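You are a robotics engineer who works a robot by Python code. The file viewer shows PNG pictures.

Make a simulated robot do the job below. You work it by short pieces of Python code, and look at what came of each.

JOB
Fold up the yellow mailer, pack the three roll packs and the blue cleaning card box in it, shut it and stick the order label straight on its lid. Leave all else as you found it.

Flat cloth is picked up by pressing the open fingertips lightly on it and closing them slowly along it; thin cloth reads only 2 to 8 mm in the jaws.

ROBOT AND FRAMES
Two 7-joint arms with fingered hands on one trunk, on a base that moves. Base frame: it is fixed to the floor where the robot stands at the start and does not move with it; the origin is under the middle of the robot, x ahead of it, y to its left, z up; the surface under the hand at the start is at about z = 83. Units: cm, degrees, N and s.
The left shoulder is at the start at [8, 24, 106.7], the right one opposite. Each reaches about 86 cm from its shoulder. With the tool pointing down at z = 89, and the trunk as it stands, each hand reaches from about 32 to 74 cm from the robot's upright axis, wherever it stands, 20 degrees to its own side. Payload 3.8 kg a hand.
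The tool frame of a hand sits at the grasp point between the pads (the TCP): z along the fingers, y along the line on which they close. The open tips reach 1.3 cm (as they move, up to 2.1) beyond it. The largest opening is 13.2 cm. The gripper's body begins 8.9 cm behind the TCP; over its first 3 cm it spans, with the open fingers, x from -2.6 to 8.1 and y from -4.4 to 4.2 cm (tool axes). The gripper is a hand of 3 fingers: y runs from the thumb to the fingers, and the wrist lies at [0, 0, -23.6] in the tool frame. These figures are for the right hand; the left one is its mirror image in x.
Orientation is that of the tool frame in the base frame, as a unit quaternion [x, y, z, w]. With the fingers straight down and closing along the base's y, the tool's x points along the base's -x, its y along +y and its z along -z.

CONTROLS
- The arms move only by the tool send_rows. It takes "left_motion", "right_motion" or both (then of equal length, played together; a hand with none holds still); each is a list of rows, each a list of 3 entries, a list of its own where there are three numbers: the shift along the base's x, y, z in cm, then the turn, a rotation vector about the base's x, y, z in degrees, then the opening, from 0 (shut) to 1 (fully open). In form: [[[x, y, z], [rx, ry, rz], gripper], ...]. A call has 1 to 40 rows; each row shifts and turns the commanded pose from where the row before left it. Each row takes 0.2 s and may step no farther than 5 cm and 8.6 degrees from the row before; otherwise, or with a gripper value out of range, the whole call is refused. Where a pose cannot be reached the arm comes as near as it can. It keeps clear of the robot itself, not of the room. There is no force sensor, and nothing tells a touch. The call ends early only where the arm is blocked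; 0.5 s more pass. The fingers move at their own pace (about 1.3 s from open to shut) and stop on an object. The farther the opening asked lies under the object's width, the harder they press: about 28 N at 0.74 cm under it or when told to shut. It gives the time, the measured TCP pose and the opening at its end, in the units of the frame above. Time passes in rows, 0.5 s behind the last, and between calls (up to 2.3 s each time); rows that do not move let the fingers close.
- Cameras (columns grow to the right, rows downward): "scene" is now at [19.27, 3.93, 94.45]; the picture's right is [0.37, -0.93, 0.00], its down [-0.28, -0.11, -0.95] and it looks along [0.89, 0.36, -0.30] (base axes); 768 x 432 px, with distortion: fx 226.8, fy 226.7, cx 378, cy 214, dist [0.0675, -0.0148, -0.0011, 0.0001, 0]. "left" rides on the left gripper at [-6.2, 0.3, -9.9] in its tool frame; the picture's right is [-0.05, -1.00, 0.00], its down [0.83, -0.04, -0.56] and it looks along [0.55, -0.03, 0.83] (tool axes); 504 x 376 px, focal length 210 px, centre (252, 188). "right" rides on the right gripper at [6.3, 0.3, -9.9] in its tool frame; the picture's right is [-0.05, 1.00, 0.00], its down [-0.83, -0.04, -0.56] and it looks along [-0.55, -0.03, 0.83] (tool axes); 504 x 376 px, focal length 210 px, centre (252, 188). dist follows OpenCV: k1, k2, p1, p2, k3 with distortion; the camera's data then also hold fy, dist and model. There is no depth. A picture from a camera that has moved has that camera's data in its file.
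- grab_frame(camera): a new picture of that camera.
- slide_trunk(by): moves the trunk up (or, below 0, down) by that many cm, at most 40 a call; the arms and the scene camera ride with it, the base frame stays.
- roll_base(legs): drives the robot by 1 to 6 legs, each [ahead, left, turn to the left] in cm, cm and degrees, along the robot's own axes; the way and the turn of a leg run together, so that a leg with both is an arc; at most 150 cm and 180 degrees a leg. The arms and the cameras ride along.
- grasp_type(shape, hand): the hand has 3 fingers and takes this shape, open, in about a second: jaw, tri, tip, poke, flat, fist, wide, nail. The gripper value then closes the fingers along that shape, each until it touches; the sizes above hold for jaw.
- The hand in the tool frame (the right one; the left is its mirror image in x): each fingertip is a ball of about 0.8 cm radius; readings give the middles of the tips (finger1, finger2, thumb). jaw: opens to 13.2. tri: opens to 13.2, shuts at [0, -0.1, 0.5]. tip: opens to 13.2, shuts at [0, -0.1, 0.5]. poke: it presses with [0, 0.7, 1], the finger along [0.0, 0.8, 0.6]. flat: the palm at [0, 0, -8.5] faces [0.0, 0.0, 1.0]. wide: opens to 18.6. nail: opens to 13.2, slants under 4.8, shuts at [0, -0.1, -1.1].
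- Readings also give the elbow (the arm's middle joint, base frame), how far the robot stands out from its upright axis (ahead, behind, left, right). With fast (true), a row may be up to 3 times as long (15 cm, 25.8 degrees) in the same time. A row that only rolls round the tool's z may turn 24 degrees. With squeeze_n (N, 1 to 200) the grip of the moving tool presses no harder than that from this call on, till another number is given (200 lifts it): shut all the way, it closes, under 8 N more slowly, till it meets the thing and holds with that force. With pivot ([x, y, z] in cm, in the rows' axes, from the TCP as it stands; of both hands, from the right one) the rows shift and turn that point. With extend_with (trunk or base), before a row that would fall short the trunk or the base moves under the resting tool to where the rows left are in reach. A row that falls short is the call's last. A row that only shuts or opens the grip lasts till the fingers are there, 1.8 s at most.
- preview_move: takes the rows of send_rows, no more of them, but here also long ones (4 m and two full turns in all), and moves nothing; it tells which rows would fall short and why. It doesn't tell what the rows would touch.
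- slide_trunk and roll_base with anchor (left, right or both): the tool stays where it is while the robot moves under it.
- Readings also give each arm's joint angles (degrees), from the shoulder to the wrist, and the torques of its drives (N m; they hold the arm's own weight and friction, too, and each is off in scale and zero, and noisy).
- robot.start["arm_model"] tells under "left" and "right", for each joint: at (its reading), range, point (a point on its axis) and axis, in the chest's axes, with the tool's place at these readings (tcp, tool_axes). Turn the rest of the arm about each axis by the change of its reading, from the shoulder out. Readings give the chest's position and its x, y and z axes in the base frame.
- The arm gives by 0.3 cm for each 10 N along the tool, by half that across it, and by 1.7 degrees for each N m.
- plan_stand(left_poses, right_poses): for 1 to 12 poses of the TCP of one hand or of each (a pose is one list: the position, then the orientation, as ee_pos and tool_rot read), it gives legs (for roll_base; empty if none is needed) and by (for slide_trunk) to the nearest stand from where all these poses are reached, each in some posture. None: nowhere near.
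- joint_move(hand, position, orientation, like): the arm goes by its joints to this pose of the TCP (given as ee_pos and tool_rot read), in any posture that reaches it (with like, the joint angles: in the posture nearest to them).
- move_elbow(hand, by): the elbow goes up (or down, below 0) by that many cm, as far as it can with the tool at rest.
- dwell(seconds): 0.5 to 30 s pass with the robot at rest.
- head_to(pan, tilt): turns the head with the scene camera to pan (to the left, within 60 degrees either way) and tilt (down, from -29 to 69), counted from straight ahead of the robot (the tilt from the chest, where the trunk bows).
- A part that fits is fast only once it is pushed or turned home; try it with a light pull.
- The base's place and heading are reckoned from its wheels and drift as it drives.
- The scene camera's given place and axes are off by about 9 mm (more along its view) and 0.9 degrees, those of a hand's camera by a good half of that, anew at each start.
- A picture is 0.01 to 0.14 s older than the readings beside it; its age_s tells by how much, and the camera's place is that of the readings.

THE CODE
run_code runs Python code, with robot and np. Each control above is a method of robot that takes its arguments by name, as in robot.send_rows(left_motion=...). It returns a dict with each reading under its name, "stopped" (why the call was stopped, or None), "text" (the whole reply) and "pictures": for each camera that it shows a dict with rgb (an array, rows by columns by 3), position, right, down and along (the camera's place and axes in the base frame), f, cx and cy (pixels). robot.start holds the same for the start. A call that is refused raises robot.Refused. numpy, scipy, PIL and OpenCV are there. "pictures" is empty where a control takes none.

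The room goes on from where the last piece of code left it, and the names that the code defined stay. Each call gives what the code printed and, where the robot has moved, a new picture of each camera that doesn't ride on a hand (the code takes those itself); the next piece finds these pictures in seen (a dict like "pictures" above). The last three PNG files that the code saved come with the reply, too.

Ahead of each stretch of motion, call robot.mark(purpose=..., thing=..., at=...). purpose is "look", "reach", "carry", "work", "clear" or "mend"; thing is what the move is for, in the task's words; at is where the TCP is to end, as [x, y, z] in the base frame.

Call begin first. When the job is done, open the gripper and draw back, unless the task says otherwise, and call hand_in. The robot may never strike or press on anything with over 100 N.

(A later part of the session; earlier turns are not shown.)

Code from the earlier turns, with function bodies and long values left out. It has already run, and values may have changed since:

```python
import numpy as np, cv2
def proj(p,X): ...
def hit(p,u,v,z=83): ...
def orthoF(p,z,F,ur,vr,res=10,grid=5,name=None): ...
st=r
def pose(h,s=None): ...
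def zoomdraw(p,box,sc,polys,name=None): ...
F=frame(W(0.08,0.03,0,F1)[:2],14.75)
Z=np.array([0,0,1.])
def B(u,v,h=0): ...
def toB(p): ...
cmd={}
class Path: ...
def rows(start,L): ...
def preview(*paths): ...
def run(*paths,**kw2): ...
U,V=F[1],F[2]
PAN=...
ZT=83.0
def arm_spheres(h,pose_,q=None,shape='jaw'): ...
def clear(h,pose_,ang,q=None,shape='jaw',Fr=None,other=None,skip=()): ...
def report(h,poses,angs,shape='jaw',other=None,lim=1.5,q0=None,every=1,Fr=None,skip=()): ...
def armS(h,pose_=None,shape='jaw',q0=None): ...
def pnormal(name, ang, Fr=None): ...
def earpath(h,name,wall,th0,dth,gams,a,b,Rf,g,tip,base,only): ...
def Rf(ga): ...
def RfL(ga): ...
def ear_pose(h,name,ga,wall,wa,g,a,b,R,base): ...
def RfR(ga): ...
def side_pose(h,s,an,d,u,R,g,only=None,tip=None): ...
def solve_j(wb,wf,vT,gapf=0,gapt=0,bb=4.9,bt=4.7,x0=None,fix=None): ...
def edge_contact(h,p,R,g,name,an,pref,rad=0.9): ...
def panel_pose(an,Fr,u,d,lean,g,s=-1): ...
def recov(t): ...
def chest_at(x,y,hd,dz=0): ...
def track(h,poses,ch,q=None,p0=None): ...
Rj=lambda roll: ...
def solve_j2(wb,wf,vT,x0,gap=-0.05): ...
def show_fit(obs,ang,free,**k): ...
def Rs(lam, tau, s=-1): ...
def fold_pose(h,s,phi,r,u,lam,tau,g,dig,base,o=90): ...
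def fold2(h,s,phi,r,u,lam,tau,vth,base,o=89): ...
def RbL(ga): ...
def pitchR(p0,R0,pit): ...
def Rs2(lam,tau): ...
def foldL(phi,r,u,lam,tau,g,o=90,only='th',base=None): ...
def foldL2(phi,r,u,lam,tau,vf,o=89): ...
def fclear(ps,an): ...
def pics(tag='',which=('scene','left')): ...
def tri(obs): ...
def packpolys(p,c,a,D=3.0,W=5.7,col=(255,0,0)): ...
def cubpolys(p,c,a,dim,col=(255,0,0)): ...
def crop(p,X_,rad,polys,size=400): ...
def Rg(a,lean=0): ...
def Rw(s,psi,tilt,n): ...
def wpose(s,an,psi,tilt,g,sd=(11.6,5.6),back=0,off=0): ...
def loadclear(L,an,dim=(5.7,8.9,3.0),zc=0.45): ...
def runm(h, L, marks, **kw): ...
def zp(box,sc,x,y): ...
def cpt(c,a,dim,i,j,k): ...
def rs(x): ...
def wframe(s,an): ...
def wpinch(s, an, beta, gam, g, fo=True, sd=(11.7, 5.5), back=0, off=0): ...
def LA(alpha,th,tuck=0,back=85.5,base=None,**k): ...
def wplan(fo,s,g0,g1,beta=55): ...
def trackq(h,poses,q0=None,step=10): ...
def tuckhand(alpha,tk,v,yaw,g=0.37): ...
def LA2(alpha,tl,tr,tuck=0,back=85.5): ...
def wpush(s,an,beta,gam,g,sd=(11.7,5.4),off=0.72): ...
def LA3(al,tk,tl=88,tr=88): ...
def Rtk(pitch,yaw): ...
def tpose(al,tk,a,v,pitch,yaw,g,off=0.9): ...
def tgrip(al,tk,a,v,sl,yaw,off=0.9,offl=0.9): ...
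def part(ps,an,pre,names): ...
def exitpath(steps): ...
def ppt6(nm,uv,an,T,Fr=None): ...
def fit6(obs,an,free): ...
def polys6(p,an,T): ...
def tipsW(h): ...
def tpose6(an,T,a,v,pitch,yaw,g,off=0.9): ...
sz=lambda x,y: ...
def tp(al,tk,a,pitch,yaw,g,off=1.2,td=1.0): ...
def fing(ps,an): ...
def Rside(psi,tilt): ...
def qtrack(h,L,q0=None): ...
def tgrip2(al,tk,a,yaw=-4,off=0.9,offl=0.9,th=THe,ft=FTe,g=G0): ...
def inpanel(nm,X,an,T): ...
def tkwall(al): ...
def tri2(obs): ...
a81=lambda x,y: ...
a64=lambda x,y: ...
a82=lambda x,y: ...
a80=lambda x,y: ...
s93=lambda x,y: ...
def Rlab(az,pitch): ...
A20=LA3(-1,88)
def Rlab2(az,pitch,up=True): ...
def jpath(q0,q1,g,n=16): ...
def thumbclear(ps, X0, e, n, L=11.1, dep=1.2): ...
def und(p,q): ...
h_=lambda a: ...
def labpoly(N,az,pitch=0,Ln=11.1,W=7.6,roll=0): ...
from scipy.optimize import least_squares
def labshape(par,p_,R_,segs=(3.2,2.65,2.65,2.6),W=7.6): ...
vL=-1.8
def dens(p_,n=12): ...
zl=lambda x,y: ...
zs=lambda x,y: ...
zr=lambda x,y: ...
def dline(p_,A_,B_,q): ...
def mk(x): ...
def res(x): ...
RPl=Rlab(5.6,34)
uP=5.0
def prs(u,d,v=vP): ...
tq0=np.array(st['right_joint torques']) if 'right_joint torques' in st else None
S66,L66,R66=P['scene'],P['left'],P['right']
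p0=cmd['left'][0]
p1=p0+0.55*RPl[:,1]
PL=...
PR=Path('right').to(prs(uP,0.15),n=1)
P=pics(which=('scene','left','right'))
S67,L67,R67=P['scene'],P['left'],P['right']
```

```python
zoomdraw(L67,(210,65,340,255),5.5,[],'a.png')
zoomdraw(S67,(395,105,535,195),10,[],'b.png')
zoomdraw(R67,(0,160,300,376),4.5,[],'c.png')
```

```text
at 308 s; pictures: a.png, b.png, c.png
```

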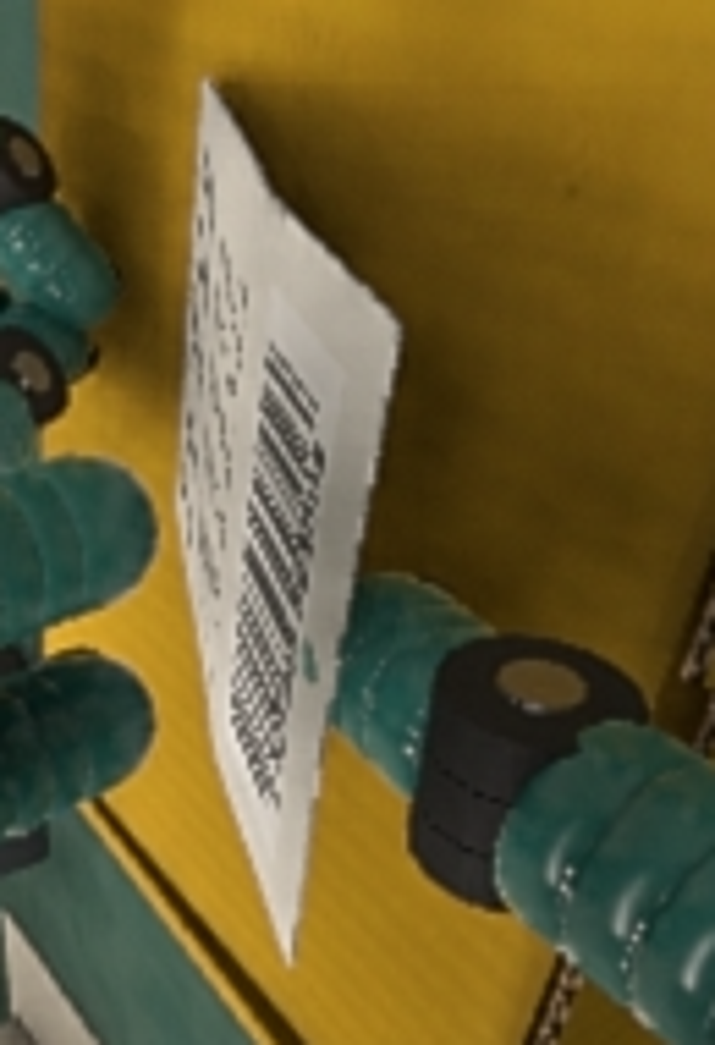

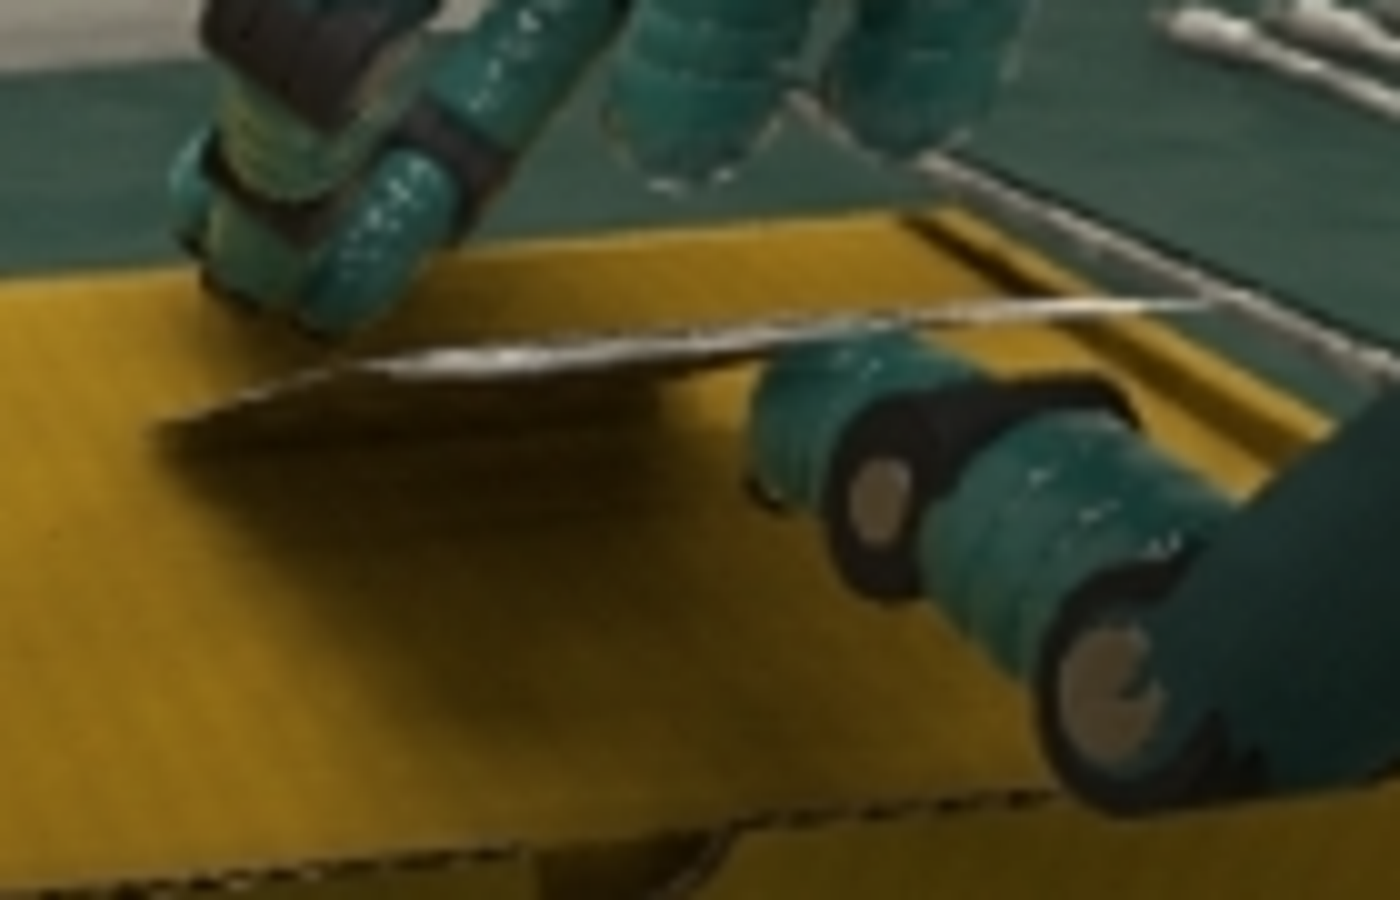

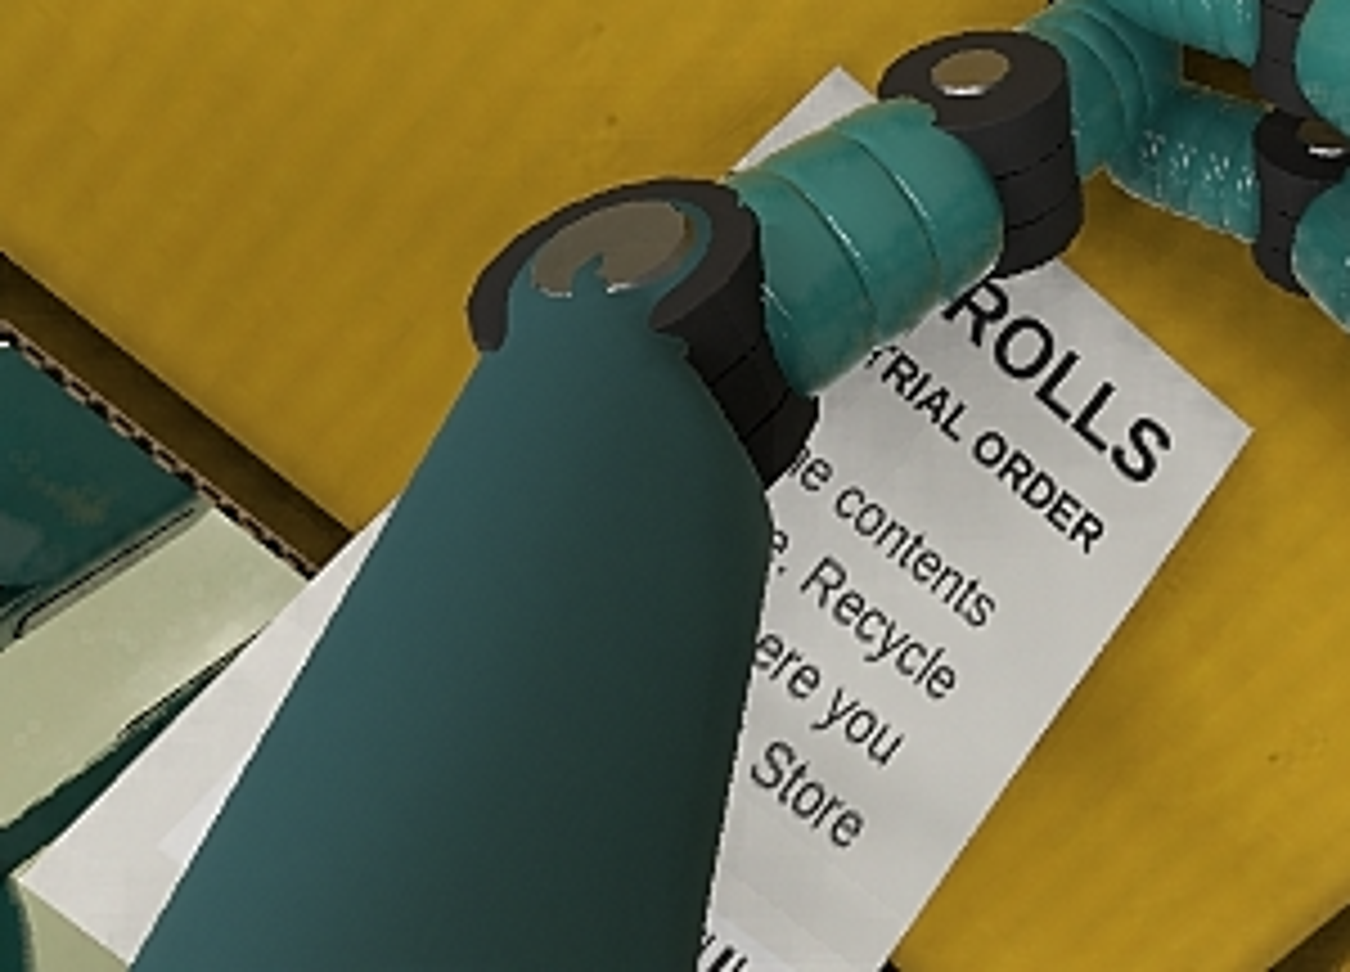

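```python
zl=lambda x,y:zp((210,65),5.5,x,y); zs=lambda x,y:zp((395,105),10,x,y); zr=lambda x,y:zp((0,160),4.5,x,y)
pH,RH=pose('left')[:2]
def res(x):
    par,sg=mk(x); Rr_,Ll_,C=labshape(par,pH,RH,sg); o=[]
    for pt,q in ((Rr_[-1],(205,77)),(Rr_[1],(272,192)),(Rr_[0],(403,325)),(Ll_[0],(292,965)),(Ll_[-1],(177,480))): o+=list(proj(L67,pt)[0]-zl(*q))
    for pt,q in ((Rr_[0],(1245,298)),(Ll_[-1],(145,432))): o+=list(proj(S67,pt)[0]-zs(*q)-x[10:12])
    d=x[12:15]
    for pt,q in ((Rr_[-1],(1253,431)),(Ll_[-1],(839,66)),(Ll_[0],(14,878))): o+=list(proj(R67,pt+d)[0]-zr(*q))
    o+=[dline(R67,Rr_[1]+d,Rr_[2]+d,zr(888,970))]
    o+=[(x[9]-11.2)/0.2,x[10]/1.5,x[11]/1.5,(x[7])/10,(x[8]-3.45)/0.2]+list(d/0.2)
    return np.array(o)
s=least_squares(res,[0,-1,-1,0,0,-10,-5,0,3.4,11.1,0,0,0,0,0]); np.set_printoptions(suppress=True); print(s.x.round(2),res(s.x).round(1))
par2,sg2=mk(s.x); Rr_,Ll_,C=labshape(par2,pH,RH,sg2)
for x in (Rr_[-1],Ll_[-1],Rr_[0],Ll_[0],*C): print(toB(x).round(2))
e_=Ll_[-1]-Rr_[-1]; print('yaw vs box',np.degrees(np.arctan2(-e_@U,e_@V)),'roll',np.degrees(np.arcsin(e_[2]/7.6)))
th=tipsW('left')[2]; e0=(C[1]-C[0])/np.linalg.norm(C[1]-C[0]); print('thumb',toB(th).round(2),'along',(th-C[0])@e0,'below',np.linalg.norm((th-C[0])-((th-C[0])@e0)*e0))
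poly=np.vstack([Rr_,Ll_[::-1],Rr_[:1]])
zoomdraw(L67,(210,65,340,255),5.5,[(proj(L67,poly),(255,0,0))],'a.png')
orthoF(R67,ZT+8.3,F,(-11,11),(-15,15),res=36,grid=2,name='c.png')
```

```text
[  0.01  -1.2   -0.47  -2.36   1.83 -16.54  -8.92   3.63   3.64  11.49
   2.08   1.29  -0.06   0.02   0.36] [ 0.3 -1.2 -0.6  1.4 -0.3 -0.6 -0.3 -1.7  0.2  3.8  2.1  1.  -1.1 -0.4
  0.3  0.8  1.1  0.1 -0.  -0.   1.4  1.4  1.4  0.9  0.4  1.  -0.3  0.1
  1.8]
[ 2.47 -5.61  8.1 ]
[2.54 1.99 8.11]
[-7.98 -5.52 12.79]
[-7.91  2.08 12.8 ]
[-7.94 -1.72 12.79]
[-4.47 -1.75 11.7 ]
[-2.1  -1.77 10.58]
[ 0.21 -1.79  9.37]
[ 2.5  -1.81  8.11]
yaw vs box -0.5329265911821272 roll 0.056943939852690514
thumb [-7.55 -1.73 12.  ] along 0.6123787031623102 below 0.6348648276236293
at 308 s; pictures: a.png, c.png
```

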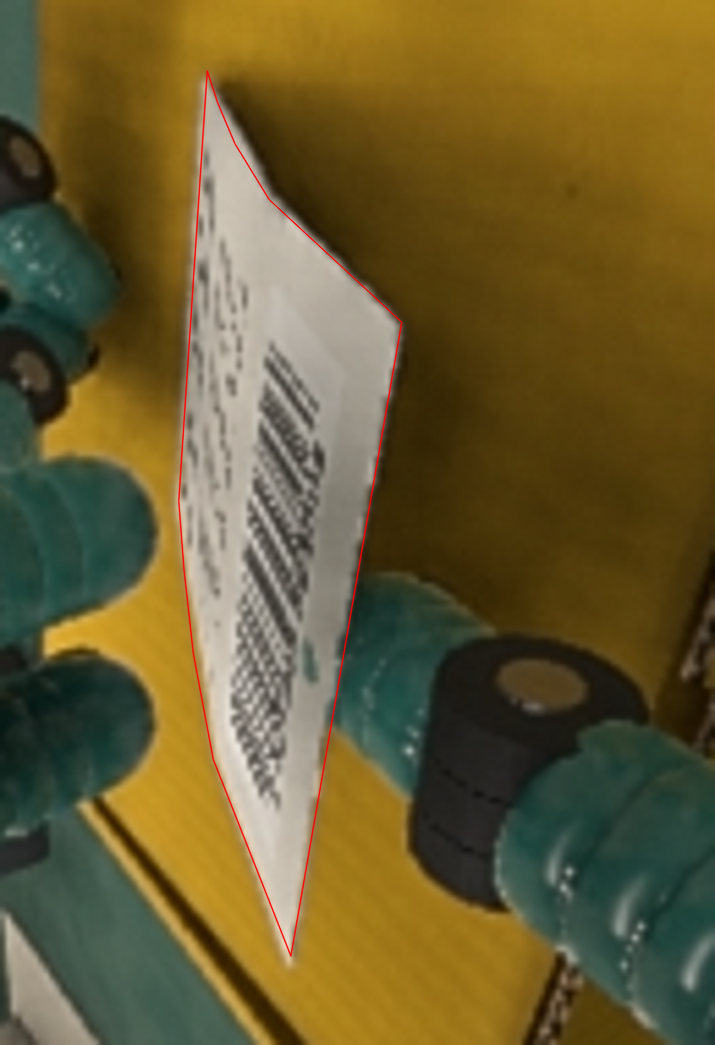

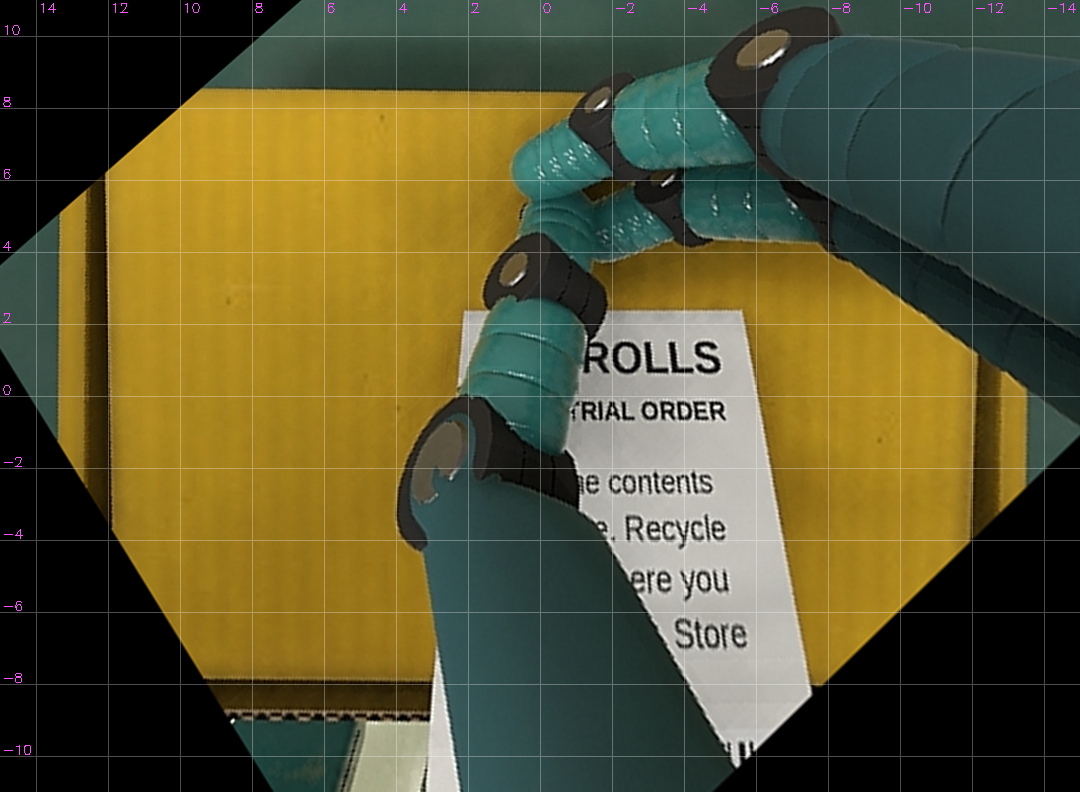

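```python
print(F, F[0])
am=robot.start['arm_model']['right']
try: print([j['range'] for j in am['joints']])
except Exception as e: print(am.keys() if hasattr(am,'keys') else am)
print({k:(np.round(v,2).tolist() if not isinstance(v,(dict,str)) else v) for k,v in A20.items()})
for k in PAN:
    try:
        pts=panel(k,A20) if 'panel' in globals() else None
    except Exception as e: pts=None
print(list(PAN))
RPl2=Rlab(5.3,45)
PLt=Path('left').to(B(-1,-1.8,17),RPl,0.02,n=3).to(B(-4.0,-1.8,10.5),RPl2,n=4)
qL=report('left',PLt.L,A20,lim=2.0,every=3)
oth=arm_spheres('left',PLt.L[-1],qL)
for psi,tl in ((0,1),(15,1),(30,1),(45,1)):
  for uu in (4.0,0.5):
    Pr=Path('right').to(B(uu,-1.8,9.7),Rside(psi,tl),0.16,n=6)
    q=qtrack('right',Pr.L)[-1]; print(psi,uu,q.round(0),clear('right',Pr.L[-1],A20,q[:7],other=oth)['other'])
```

```text
(array([36.31597343, -0.66404845,  0.        ]), array([0.9982912 , 0.05843522, 0.        ]), array([-0.05843522,  0.9982912 ,  0.        ])) [36.31597343 -0.66404845  0.        ]
dict_keys(['at', 'range', 'point', 'axis', 'slides', 'tcp', 'tool_axes'])
{'back': 89.5, 'front': 89, 'lid': 91.5, 'wL': 88, 'beL': 90, 'feL': 90, 'beR': 90, 'feR': 90, 'pitch': 0, 'oR': 90, 'sR': 90, 'iR': 90, 'oL': 90, 'sL': 90, 'iL': 90, 'wR': 88, 'tuck': 88}
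['base', 'front', 'back', 'lid', 'tuck', 'feL', 'beL', 'wL', 'oL', 'sL', 'iL', 'feR', 'beR', 'wR', 'oR', 'sR', 'iR']
0 [-5.  -1.7 14.6] q [113, 9, -98, 99, -128, 98, -49]  {}
3 [-1.7 -1.8 15.4] q [113, 12, -97, 96, -127, 92, -55]  {}
6 [-4.  -1.8 10.5] q [108, 11, -96, 95, -124, 89, -55]  {'front': (0.98, 'thm'), 'lid': (0.25, 'thd'), 'tuck': (1.2, 'thm')}
0 4.0 [ 83.  32. -59.  72.  76. -96. 134.   0.] (3.45, 'block')
0 0.5 [ 80.  36. -58.  83.  77. -97. 140.   0.] (1.03, 'f2d')
15 4.0 [ 84.  33. -60.  72.  77. -95. 119.   0.] (3.42, 'block')
15 0.5 [ 81.  37. -59.  83.  78. -96. 125.   0.] (1.35, 'thd')
30 4.0 [ 85.  33. -61.  72.  79. -94. 104.   0.] (3.74, 'block')
30 0.5 [ 82.  37. -60.  83.  79. -95. 110.   0.] (0.71, 'thd')
45 4.0 [ 85.  33. -62.  72.  80. -93.  89.   0.] (2.58, 'thp')
45 0.5 [ 83.  38. -61.  83.  80. -94.  95.   0.] (-0.09, 'thm')
at 308 s; pictures: none, as the robot has not moved
```

```python
print(am['range']); print({k:PAN[k][2] for k in ('lid','tuck','wL')})
Pr=Path('right').to(B(4,-1.8,11.5),Rside(20,1),0.16,n=7).to(B(0.5,-1.8,11.5),n=2)
r_=robot.preview_move(right_motion=rows(Pr.start,Pr.L)); print(r_['text'])
```

```text
[[-66.0, 170.0], [-23.0, 147.0], [-147.0, 147.0], [2.0, 144.0], [-164.0, 164.0], [-115.0, 115.0], [-172.0, 172.0]]
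{'lid': [(16.5158, -11.9978), (16.5158, 11.9978), (32.881, 11.9978), (32.881, -11.9978)], 'tuck': [(32.881, -11.546), (32.881, 11.546), (38.754400000000004, 11.546), (39.959199999999996, 11.044), (40.4612, 9.8392), (40.4612, -9.8392), (39.959199999999996, -11.044), (38.754400000000004, -11.546)], 'wL': [(16.817, 11.9978), (17.168400000000002, 13.7548), (18.3732, 15.6624), (20.6824, 17.6704), (23.7948, 19.276799999999998), (29.8188, 19.276799999999998), (32.2284, 11.9978)]}
every row is in reach
right fingertips at the last pose, as now bent (base frame): [[38.0, -2.2, 94.1], [35.8, -3.1, 94.3], [36.7, -2.1, 94.3]]
at 308 s; pictures: scene
```

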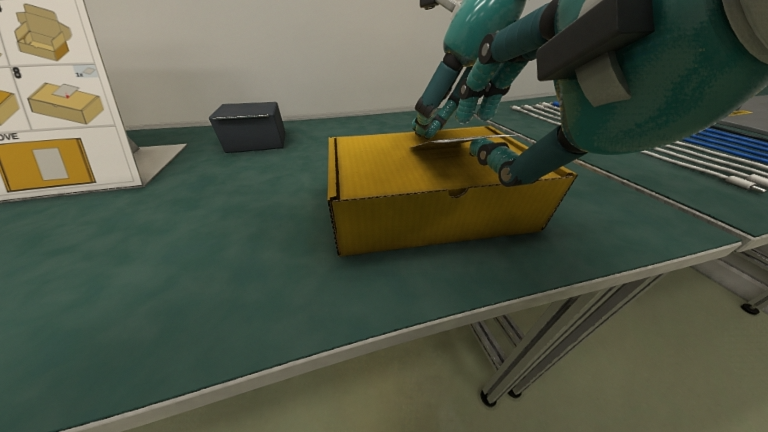

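```python
p0=cmd['right'][0]
pRdy=B(5.5,-11.0,12.5); RP2=Rside(35,12)
PR=Path('right').to(p0+1.2*Z,n=1).curve([p0+2.7*Z-2*V,pRdy],RP2,0.14,n=4)
PL=Path('left').to(g=0.08,n=1).to(g=0.05,n=1).to(g=0.02,n=1).wait(2)
report('right',PR.L,A20,lim=2.0,other=armS('left'))
robot.mark(purpose='mend',thing='order label',at=[float(x) for x in pRdy])
r=run(PL,PR,squeeze_n=10)
P=pics(which=('scene','left','right'))
S68,L68,R68=P['scene'],P['left'],P['right']
```

```text
0 [ 5.4 -0.8 11. ] q [74, 44, -53, 90, 76, -74, 91]  {'lid': (0.67, 'f2d')}
1 [ 5.4 -3.2 11.9] q [76, 45, -53, 88, 77, -78, 92]  {'lid': (1.64, 'f2d')}
2 [ 5.4 -5.8 12.3] q [77, 47, -53, 86, 79, -81, 92]  {}
3 [ 5.5 -8.4 12.5] q [78, 48, -54, 83, 80, -84, 91]  {}
4 [  5.5 -11.   12.5] q [79, 48, -55, 80, 80, -86, 90]  {}
t 309.2 rows 5 stopped: None
  left box [-6.87 -1.68 13.52] meas-cmd [ 0.18 -0.09  0.05] drot [-0.1  0.3  0.1] w 0.72 tips [[-1.23, 0.68, 0.31], [1.2, 0.83, 0.3], [0.04, -0.57, 0.14]] q [112.3, 6.6, -97.8, 100.7, -128.0, 99.5, -46.1]
  right box [  5.41 -10.94  12.61] meas-cmd [-0.09  0.06  0.11] drot [0.  0.1 0.1] w 1.82 tips [[1.23, 1.73, 0.51], [-1.21, 1.71, 0.47], [0.01, -1.8, 0.38]] q [79.1, 48.4, -55.0, 79.6, 80.8, -86.2, 90.1]
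at 309 s; pictures: scene, s.png, l.png, r.png
```

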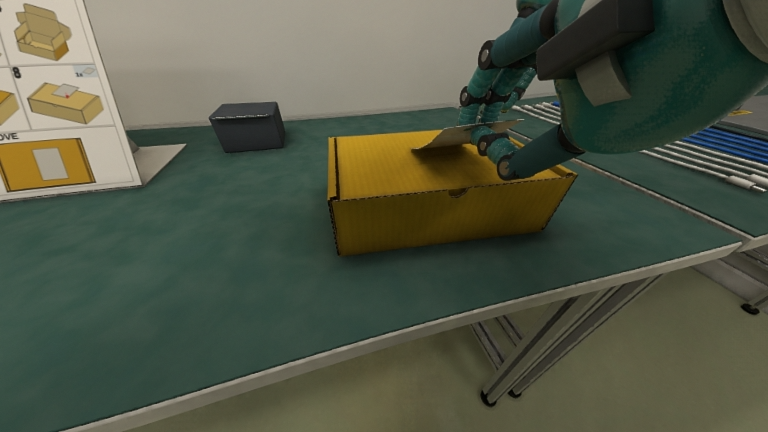

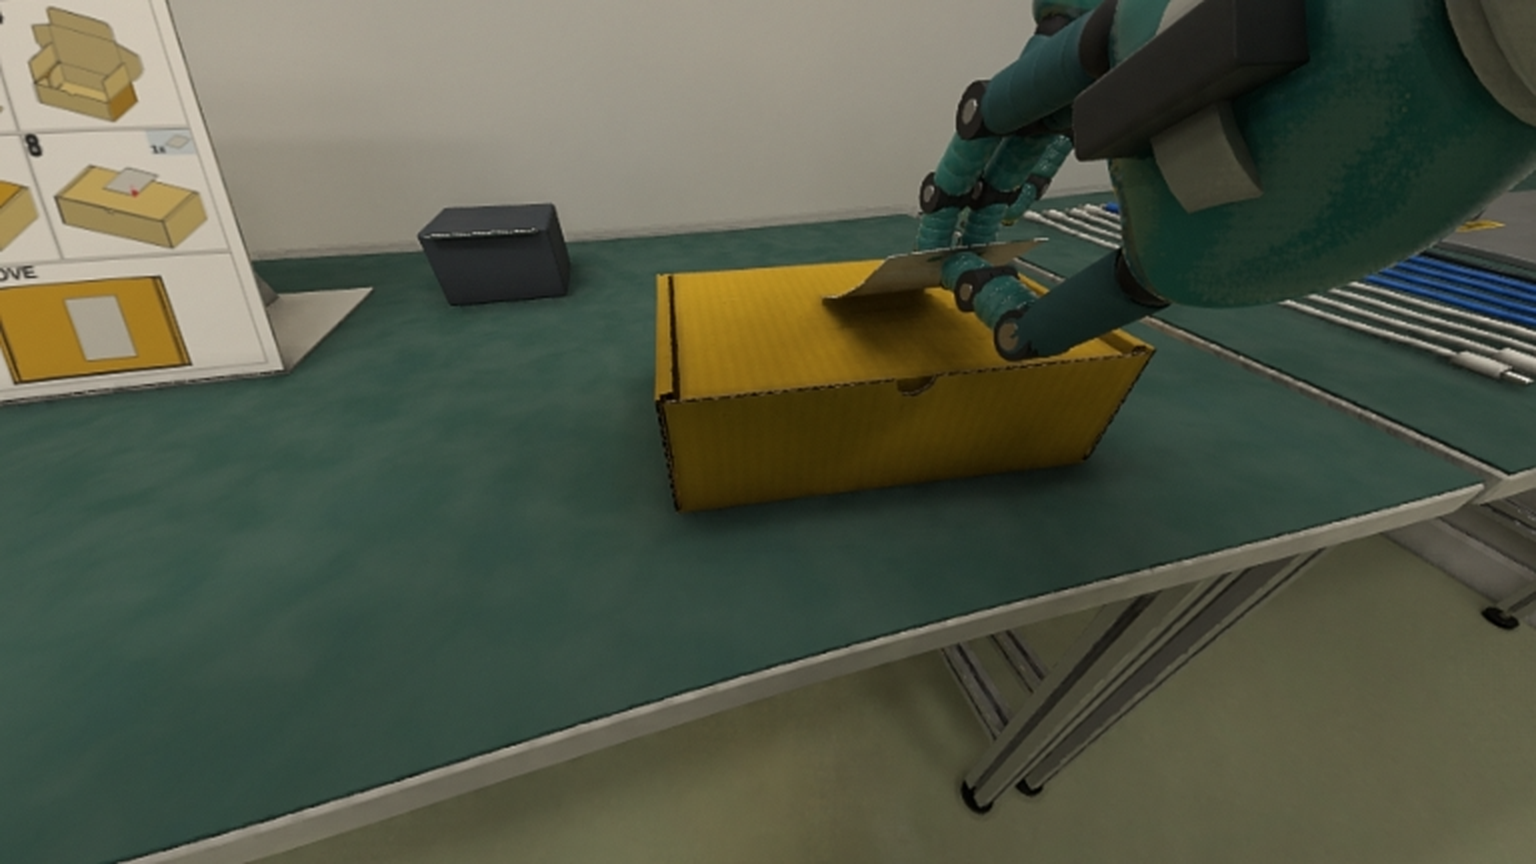

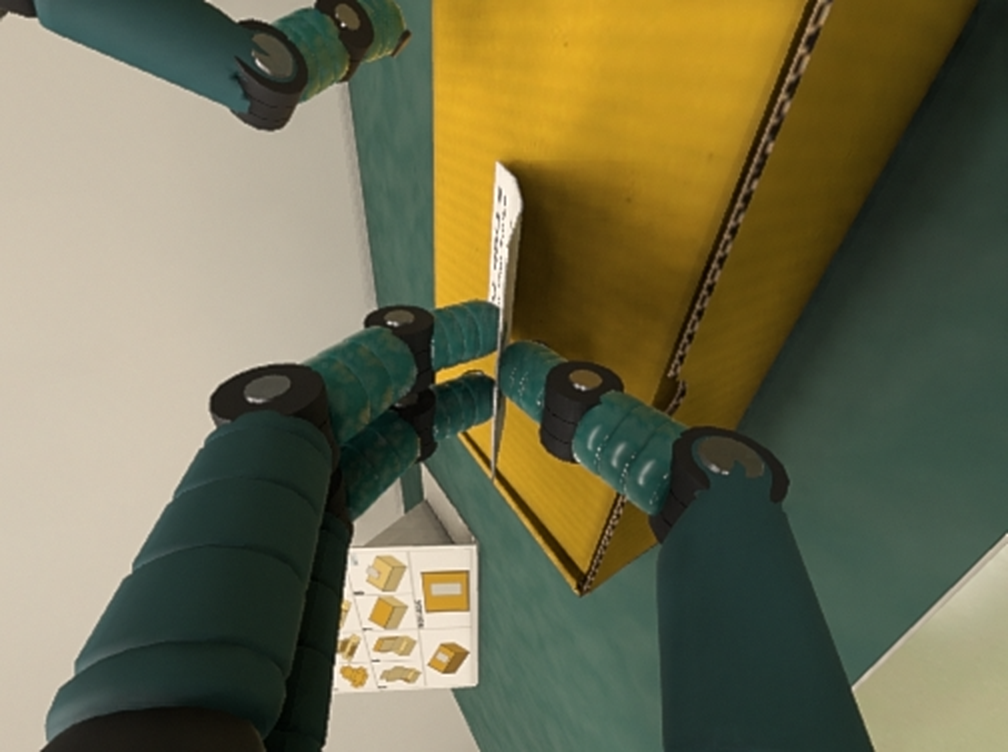

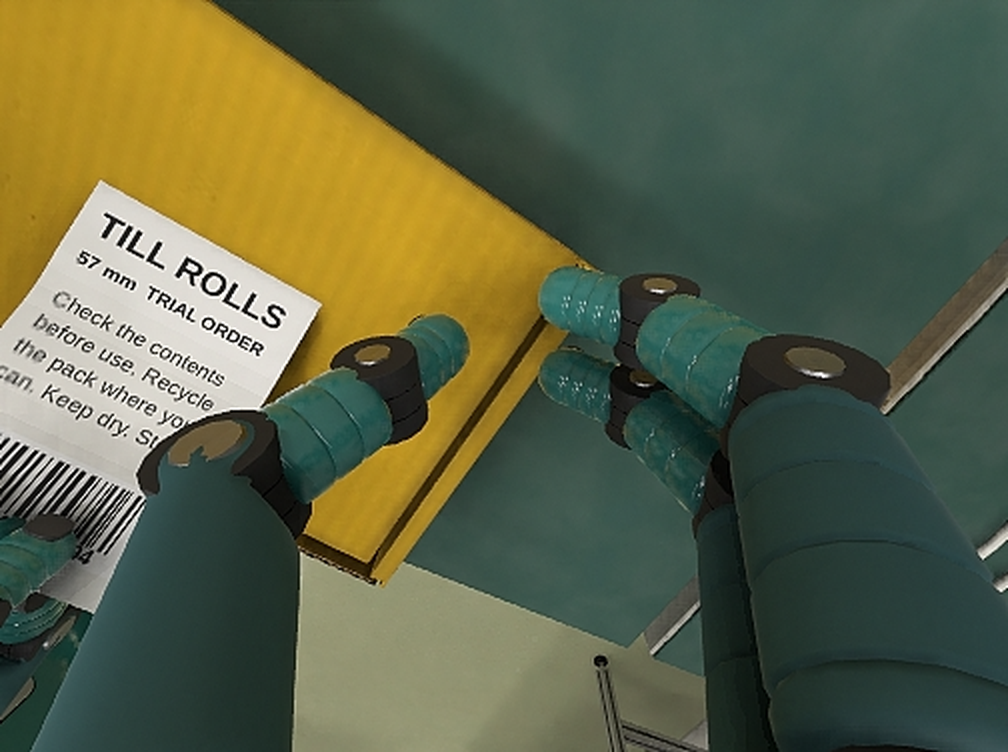

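```python
p0=cmd['left'][0]
RPl=Rlab(5.3,36)
pHov=B(5.55-6.5,vL,8.25+8.4+0.9)
PL=Path('left').curve([p0+2.6*Z+1.0*U,pHov+0.6*Z-3*U,pHov],RPl,0.02,n=5)
report('left',PL.L,A20,lim=2.5,other=armS('right'))
r=runm('left',PL.L,[(0,'mend','order label')])
P=pics(which=('scene','left','right'))
S69,L69,R69=P['scene'],P['left'],P['right']
orthoF(R68,ZT+8.25,F,(-11,11),(-15,15),res=36,grid=2,name='a.png')
```

```text
0 [-6.3 -1.6 14.9] q [114, 8, -97, 101, -127, 99, -48]  {}
1 [-5.4 -1.7 16.2] q [114, 10, -96, 101, -126, 98, -50]  {}
2 [-4.1 -1.7 17.1] q [115, 11, -95, 100, -126, 97, -52]  {}
3 [-2.5 -1.8 17.6] q [115, 13, -95, 98, -126, 95, -55]  {}
4 [-1.  -1.8 17.5] q [114, 14, -95, 96, -126, 93, -57]  {}
t 310.7 rows 5 stopped: None
  left box [-0.75 -1.82 17.58] meas-cmd [ 0.2  -0.02  0.03] drot [-0.1  0.   0. ] w 0.35 tips [[-1.2, 0.85, 0.42], [1.23, 0.78, 0.45], [0.03, -0.77, 0.25]] q [114.6, 13.6, -95.7, 95.4, -126.0, 92.1, -57.2]
  right box [  5.4  -10.95  12.61] meas-cmd [-0.1   0.05  0.11] drot [0.  0.1 0.2] w 1.82 tips [[1.23, 1.73, 0.51], [-1.21, 1.71, 0.47], [0.01, -1.8, 0.38]] q [79.1, 48.4, -55.0, 79.6, 80.8, -86.2, 90.1]
at 311 s; pictures: scene, l.png, r.png, a.png
```

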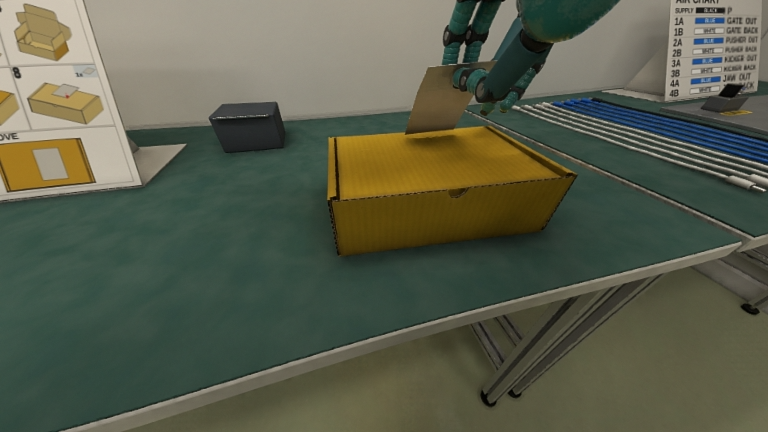

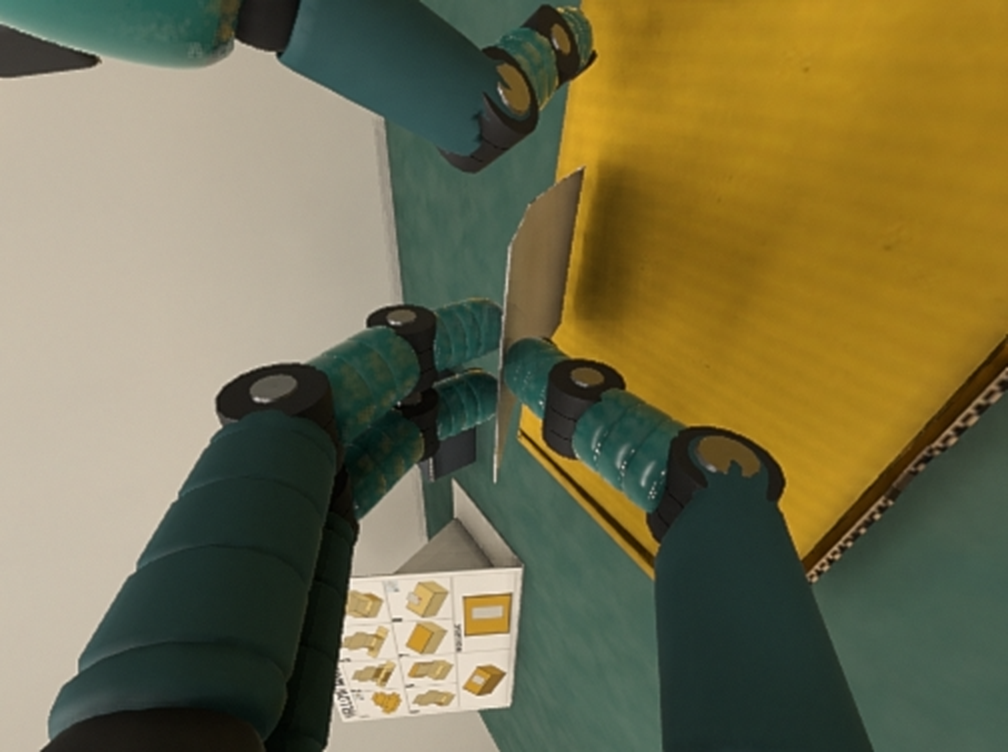

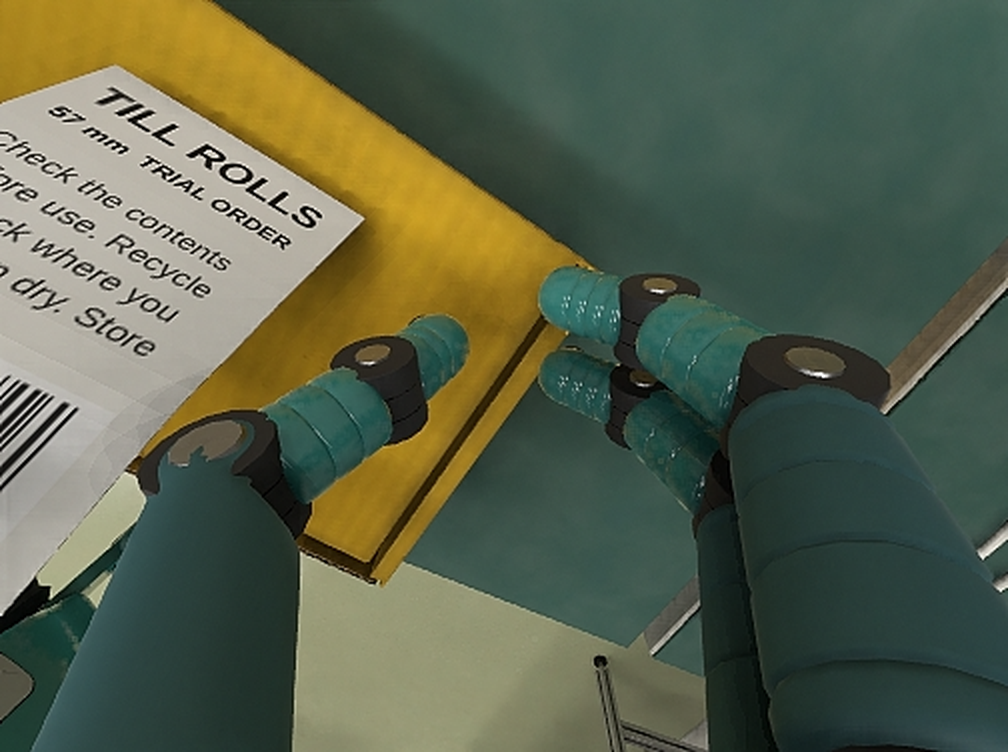

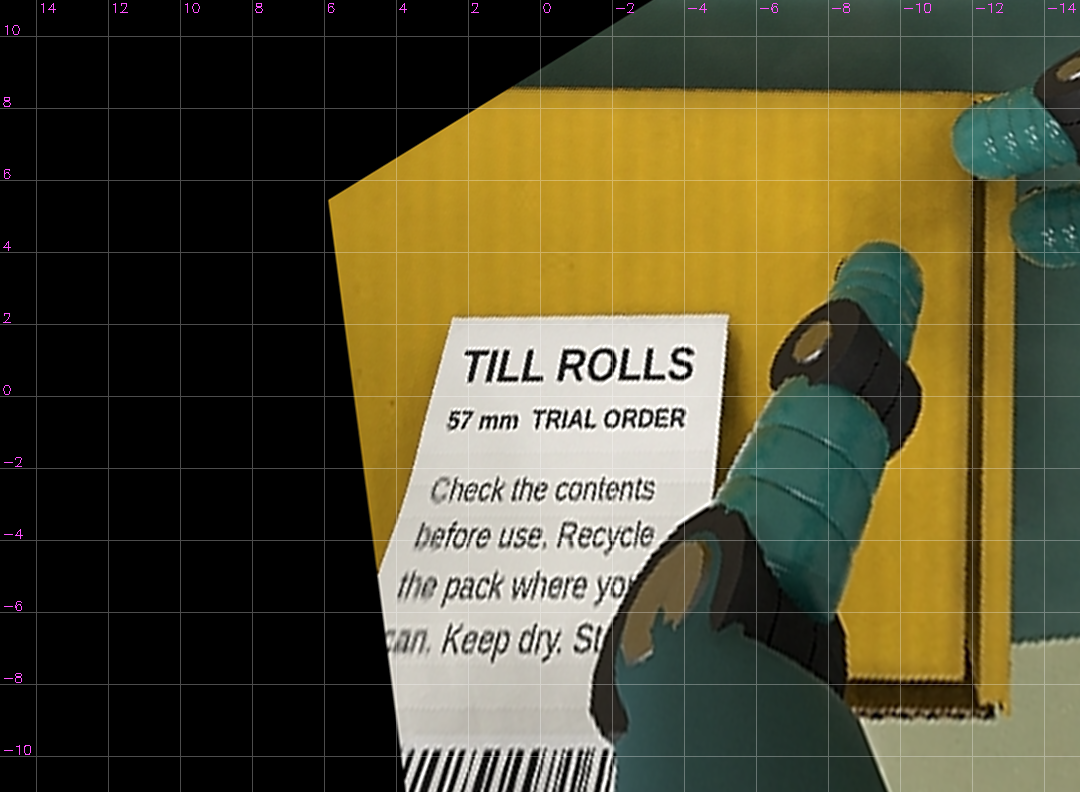

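```python
zoomdraw(L69,(200,60,340,270),5,[],'a.png')
zoomdraw(S69,(380,45,520,155),8,[],'b.png')
zoomdraw(R69,(0,0,300,330),3,[],'c.png')
```

```text
at 311 s; pictures: a.png, b.png, c.png
```

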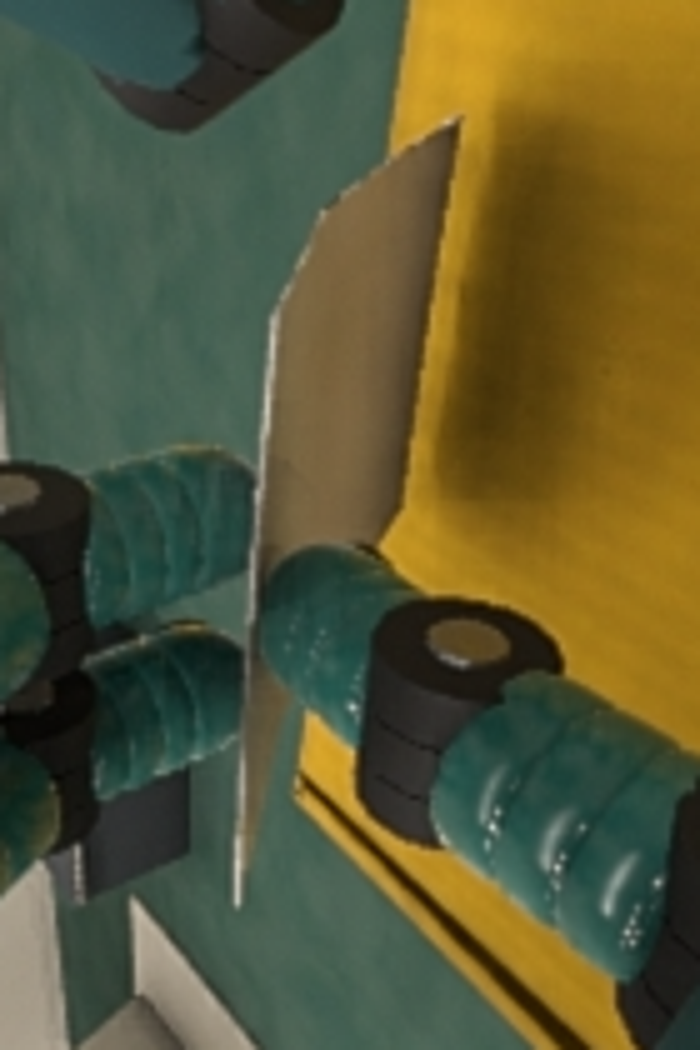

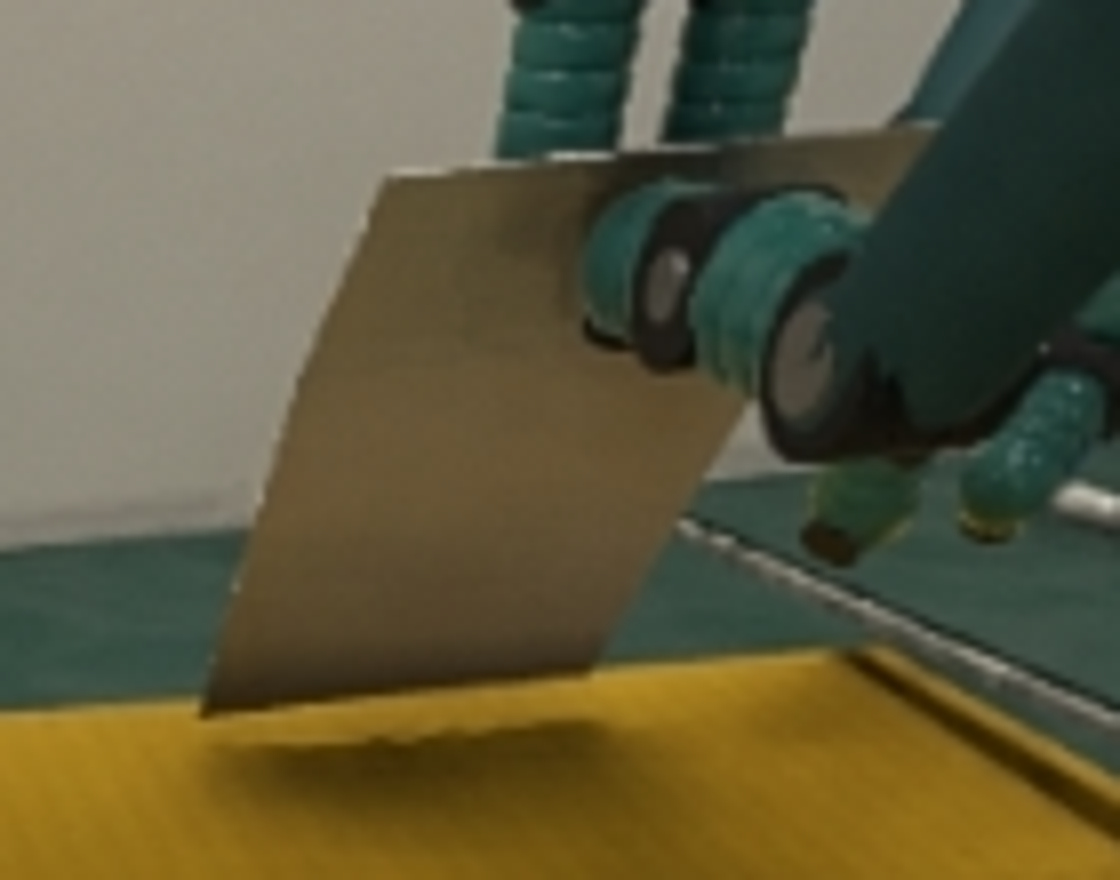

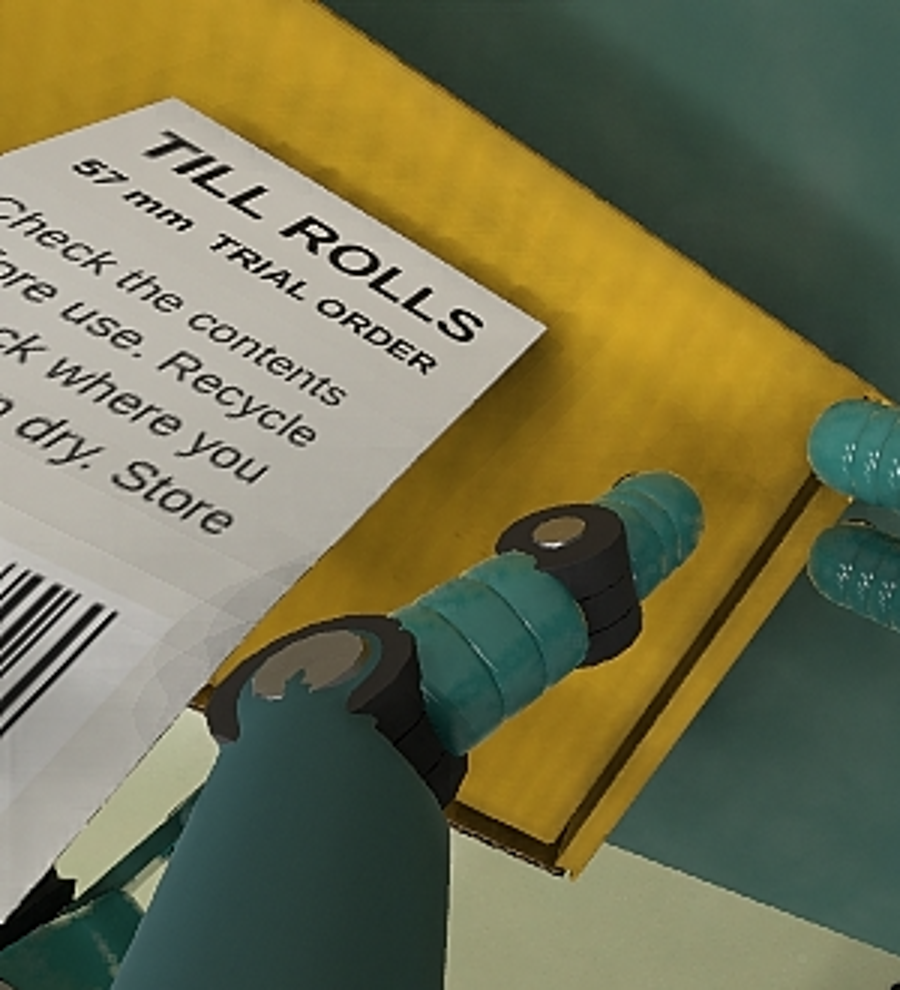

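```python
zl=lambda x,y:zp((200,60),5,x,y); zs=lambda x,y:zp((380,45),8,x,y); zr=lambda x,y:zp((0,0),3,x,y)
pH,RH=pose('left')[:2]
def res(x):
    par,sg=mk(x); Rr_,Ll_,C=labshape(par,pH,RH,sg,W=7.65); o=[]
    for pt,q in ((Rr_[-1],(463,114)),(Rr_[1],(322,213)),(Rr_[0],(274,315)),(Ll_[0],(238,906)),(Ll_[-1],(404,508))): o+=list(proj(L69,pt)[0]-zl(*q))
    for pt,q in ((Ll_[0],(384,178)),(Rr_[-1],(592,671)),(Ll_[-1],(198,717))): o+=list(proj(S69,pt)[0]-zs(*q)-x[10:12])
    d=x[12:15]
    for pt,q in ((Rr_[-1],(548,326)),(Ll_[-1],(172,97))): o+=list(proj(R69,pt+d)[0]-zr(*q))
    o+=[dline(R69,Ll_[-1]+d,Ll_[-2]+d,zr(0,154)),dline(R69,Rr_[0]+d,Rr_[1]+d,zr(0,925))]
    o+=[(x[9]-11.2)/0.3,x[10]/1.5,x[11]/1.5,(x[7]-8)/10]+list(d/0.2)
    return np.array(o)
s=least_squares(res,[0,0,-1,0,0,5,15,8,3.2,11.1,0,0,0,0,0]); print(s.x.round(2),res(s.x).round(1))
parL,segsL=mk(s.x); Rr_,Ll_,C=labshape(parL,pH,RH,segsL)
for x in (Rr_[-1],Ll_[-1],Rr_[0],Ll_[0],C[1]): print(toB(x).round(2))
e_=Ll_[-1]-Rr_[-1]; print('yaw vs F',np.degrees(np.arctan2(-e_@U,e_@V)),'roll',np.degrees(np.arcsin(e_[2]/7.6)))
e_=C[-1]-C[0]; print('long axis',np.degrees(np.arctan2(e_@V,e_@U)))
a_,b_=[toB(hit(R69,*zr(*q),z=ZT+8.3)) for q in ((318,0),(865,385))]; print(a_,b_,np.degrees(np.arctan2(-(a_-b_)[0],(a_-b_)[1])))
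```

```text
[ 0.05 -0.07 -0.66 -1.75 -0.08  8.11 17.09  3.95  3.63 11.38  0.66  0.84
  0.13  0.13  0.15] [-0.5  0.3  0.   0.1 -0.  -0.1  0.  -0.1 -0.5  0.6  0.6  0.2 -0.2  0.3
 -0.1 -0.1 -0.2  0.5  0.5 -0.  -0.1  0.2  0.6  0.4  0.6 -0.4  0.7  0.6
  0.7]
[ 5.72 -5.69  9.1 ]
[5.64 1.9  8.94]
[-1.29 -5.59 17.99]
[-1.37  2.01 17.84]
[ 1.27 -1.81 15.39]
yaw vs F 0.6093084203475811 roll -1.1716589592679976
long axis -0.8779731619512541
[8.6044572  0.72192008 8.3       ] [  8.37656587 -11.91955277   8.3       ] -1.0327749761831757
at 311 s; pictures: none, as the robot has not moved
```

```python
Ef=B(5.5,-1.75,8.2)
PL=Path('left')
for a_,rad,pt in ((53,10.7,36),(45,10.55,36),(36,10.4,37.5),(27,10.2,39),(19.5,10.0,41),(13.8,9.85,42)):
    PL.to(Ef+rad*(-np.cos(np.radians(a_))*U+np.sin(np.radians(a_))*Z),Rlab(4.0,pt),n=1)
qL=report('left',PL.L,A20,lim=2.0,other=armS('right'))
r=runm('left',PL.L,[(0,'carry','order label')])
P=pics(which=('scene','left','right'))
S70,L70,R70=P['scene'],P['left'],P['right']
orthoF(R70,ZT+8.25,F,(-11,11),(-15,15),res=36,grid=2,name='a.png')
```

```text
0 [-0.9 -1.7 16.7] q [114, 14, -96, 97, -127, 91, -57]  {}
1 [-2.  -1.8 15.7] q [113, 13, -97, 98, -128, 92, -55]  {}
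2 [-2.9 -1.8 14.3] q [112, 12, -97, 98, -128, 92, -54]  {}
3 [-3.6 -1.7 12.8] q [111, 11, -97, 98, -127, 92, -53]  {}
4 [-3.9 -1.7 11.5] q [110, 11, -97, 97, -127, 91, -53]  {'front': (1.66, 'thm'), 'lid': (1.27, 'thd'), 'tuck': (1.96, 'thm')}
5 [-4.1 -1.8 10.5] q [109, 11, -98, 97, -127, 90, -53]  {'front': (0.79, 'thm'), 'lid': (0.29, 'thd'), 'tuck': (1.04, 'thm')}
t 312.4 rows 6 stopped: None
  left box [-4.06 -1.88 10.61] meas-cmd [ 0.   -0.13  0.06] drot [0.  0.2 0.1] w 0.11 tips [[-1.23, 0.9, 0.5], [1.3, 0.9, 0.46], [-0.06, -0.96, 0.37]] q [109.0, 10.5, -97.8, 96.1, -126.8, 89.5, -53.7]
  right box [  5.4  -10.94  12.62] meas-cmd [-0.1   0.06  0.12] drot [0.  0.1 0.2] w 1.82 tips [[1.23, 1.73, 0.51], [-1.21, 1.71, 0.47], [0.01, -1.8, 0.38]] q [79.1, 48.4, -55.0, 79.6, 80.8, -86.2, 90.1]
at 312 s; pictures: scene, l.png, r.png, a.png
```

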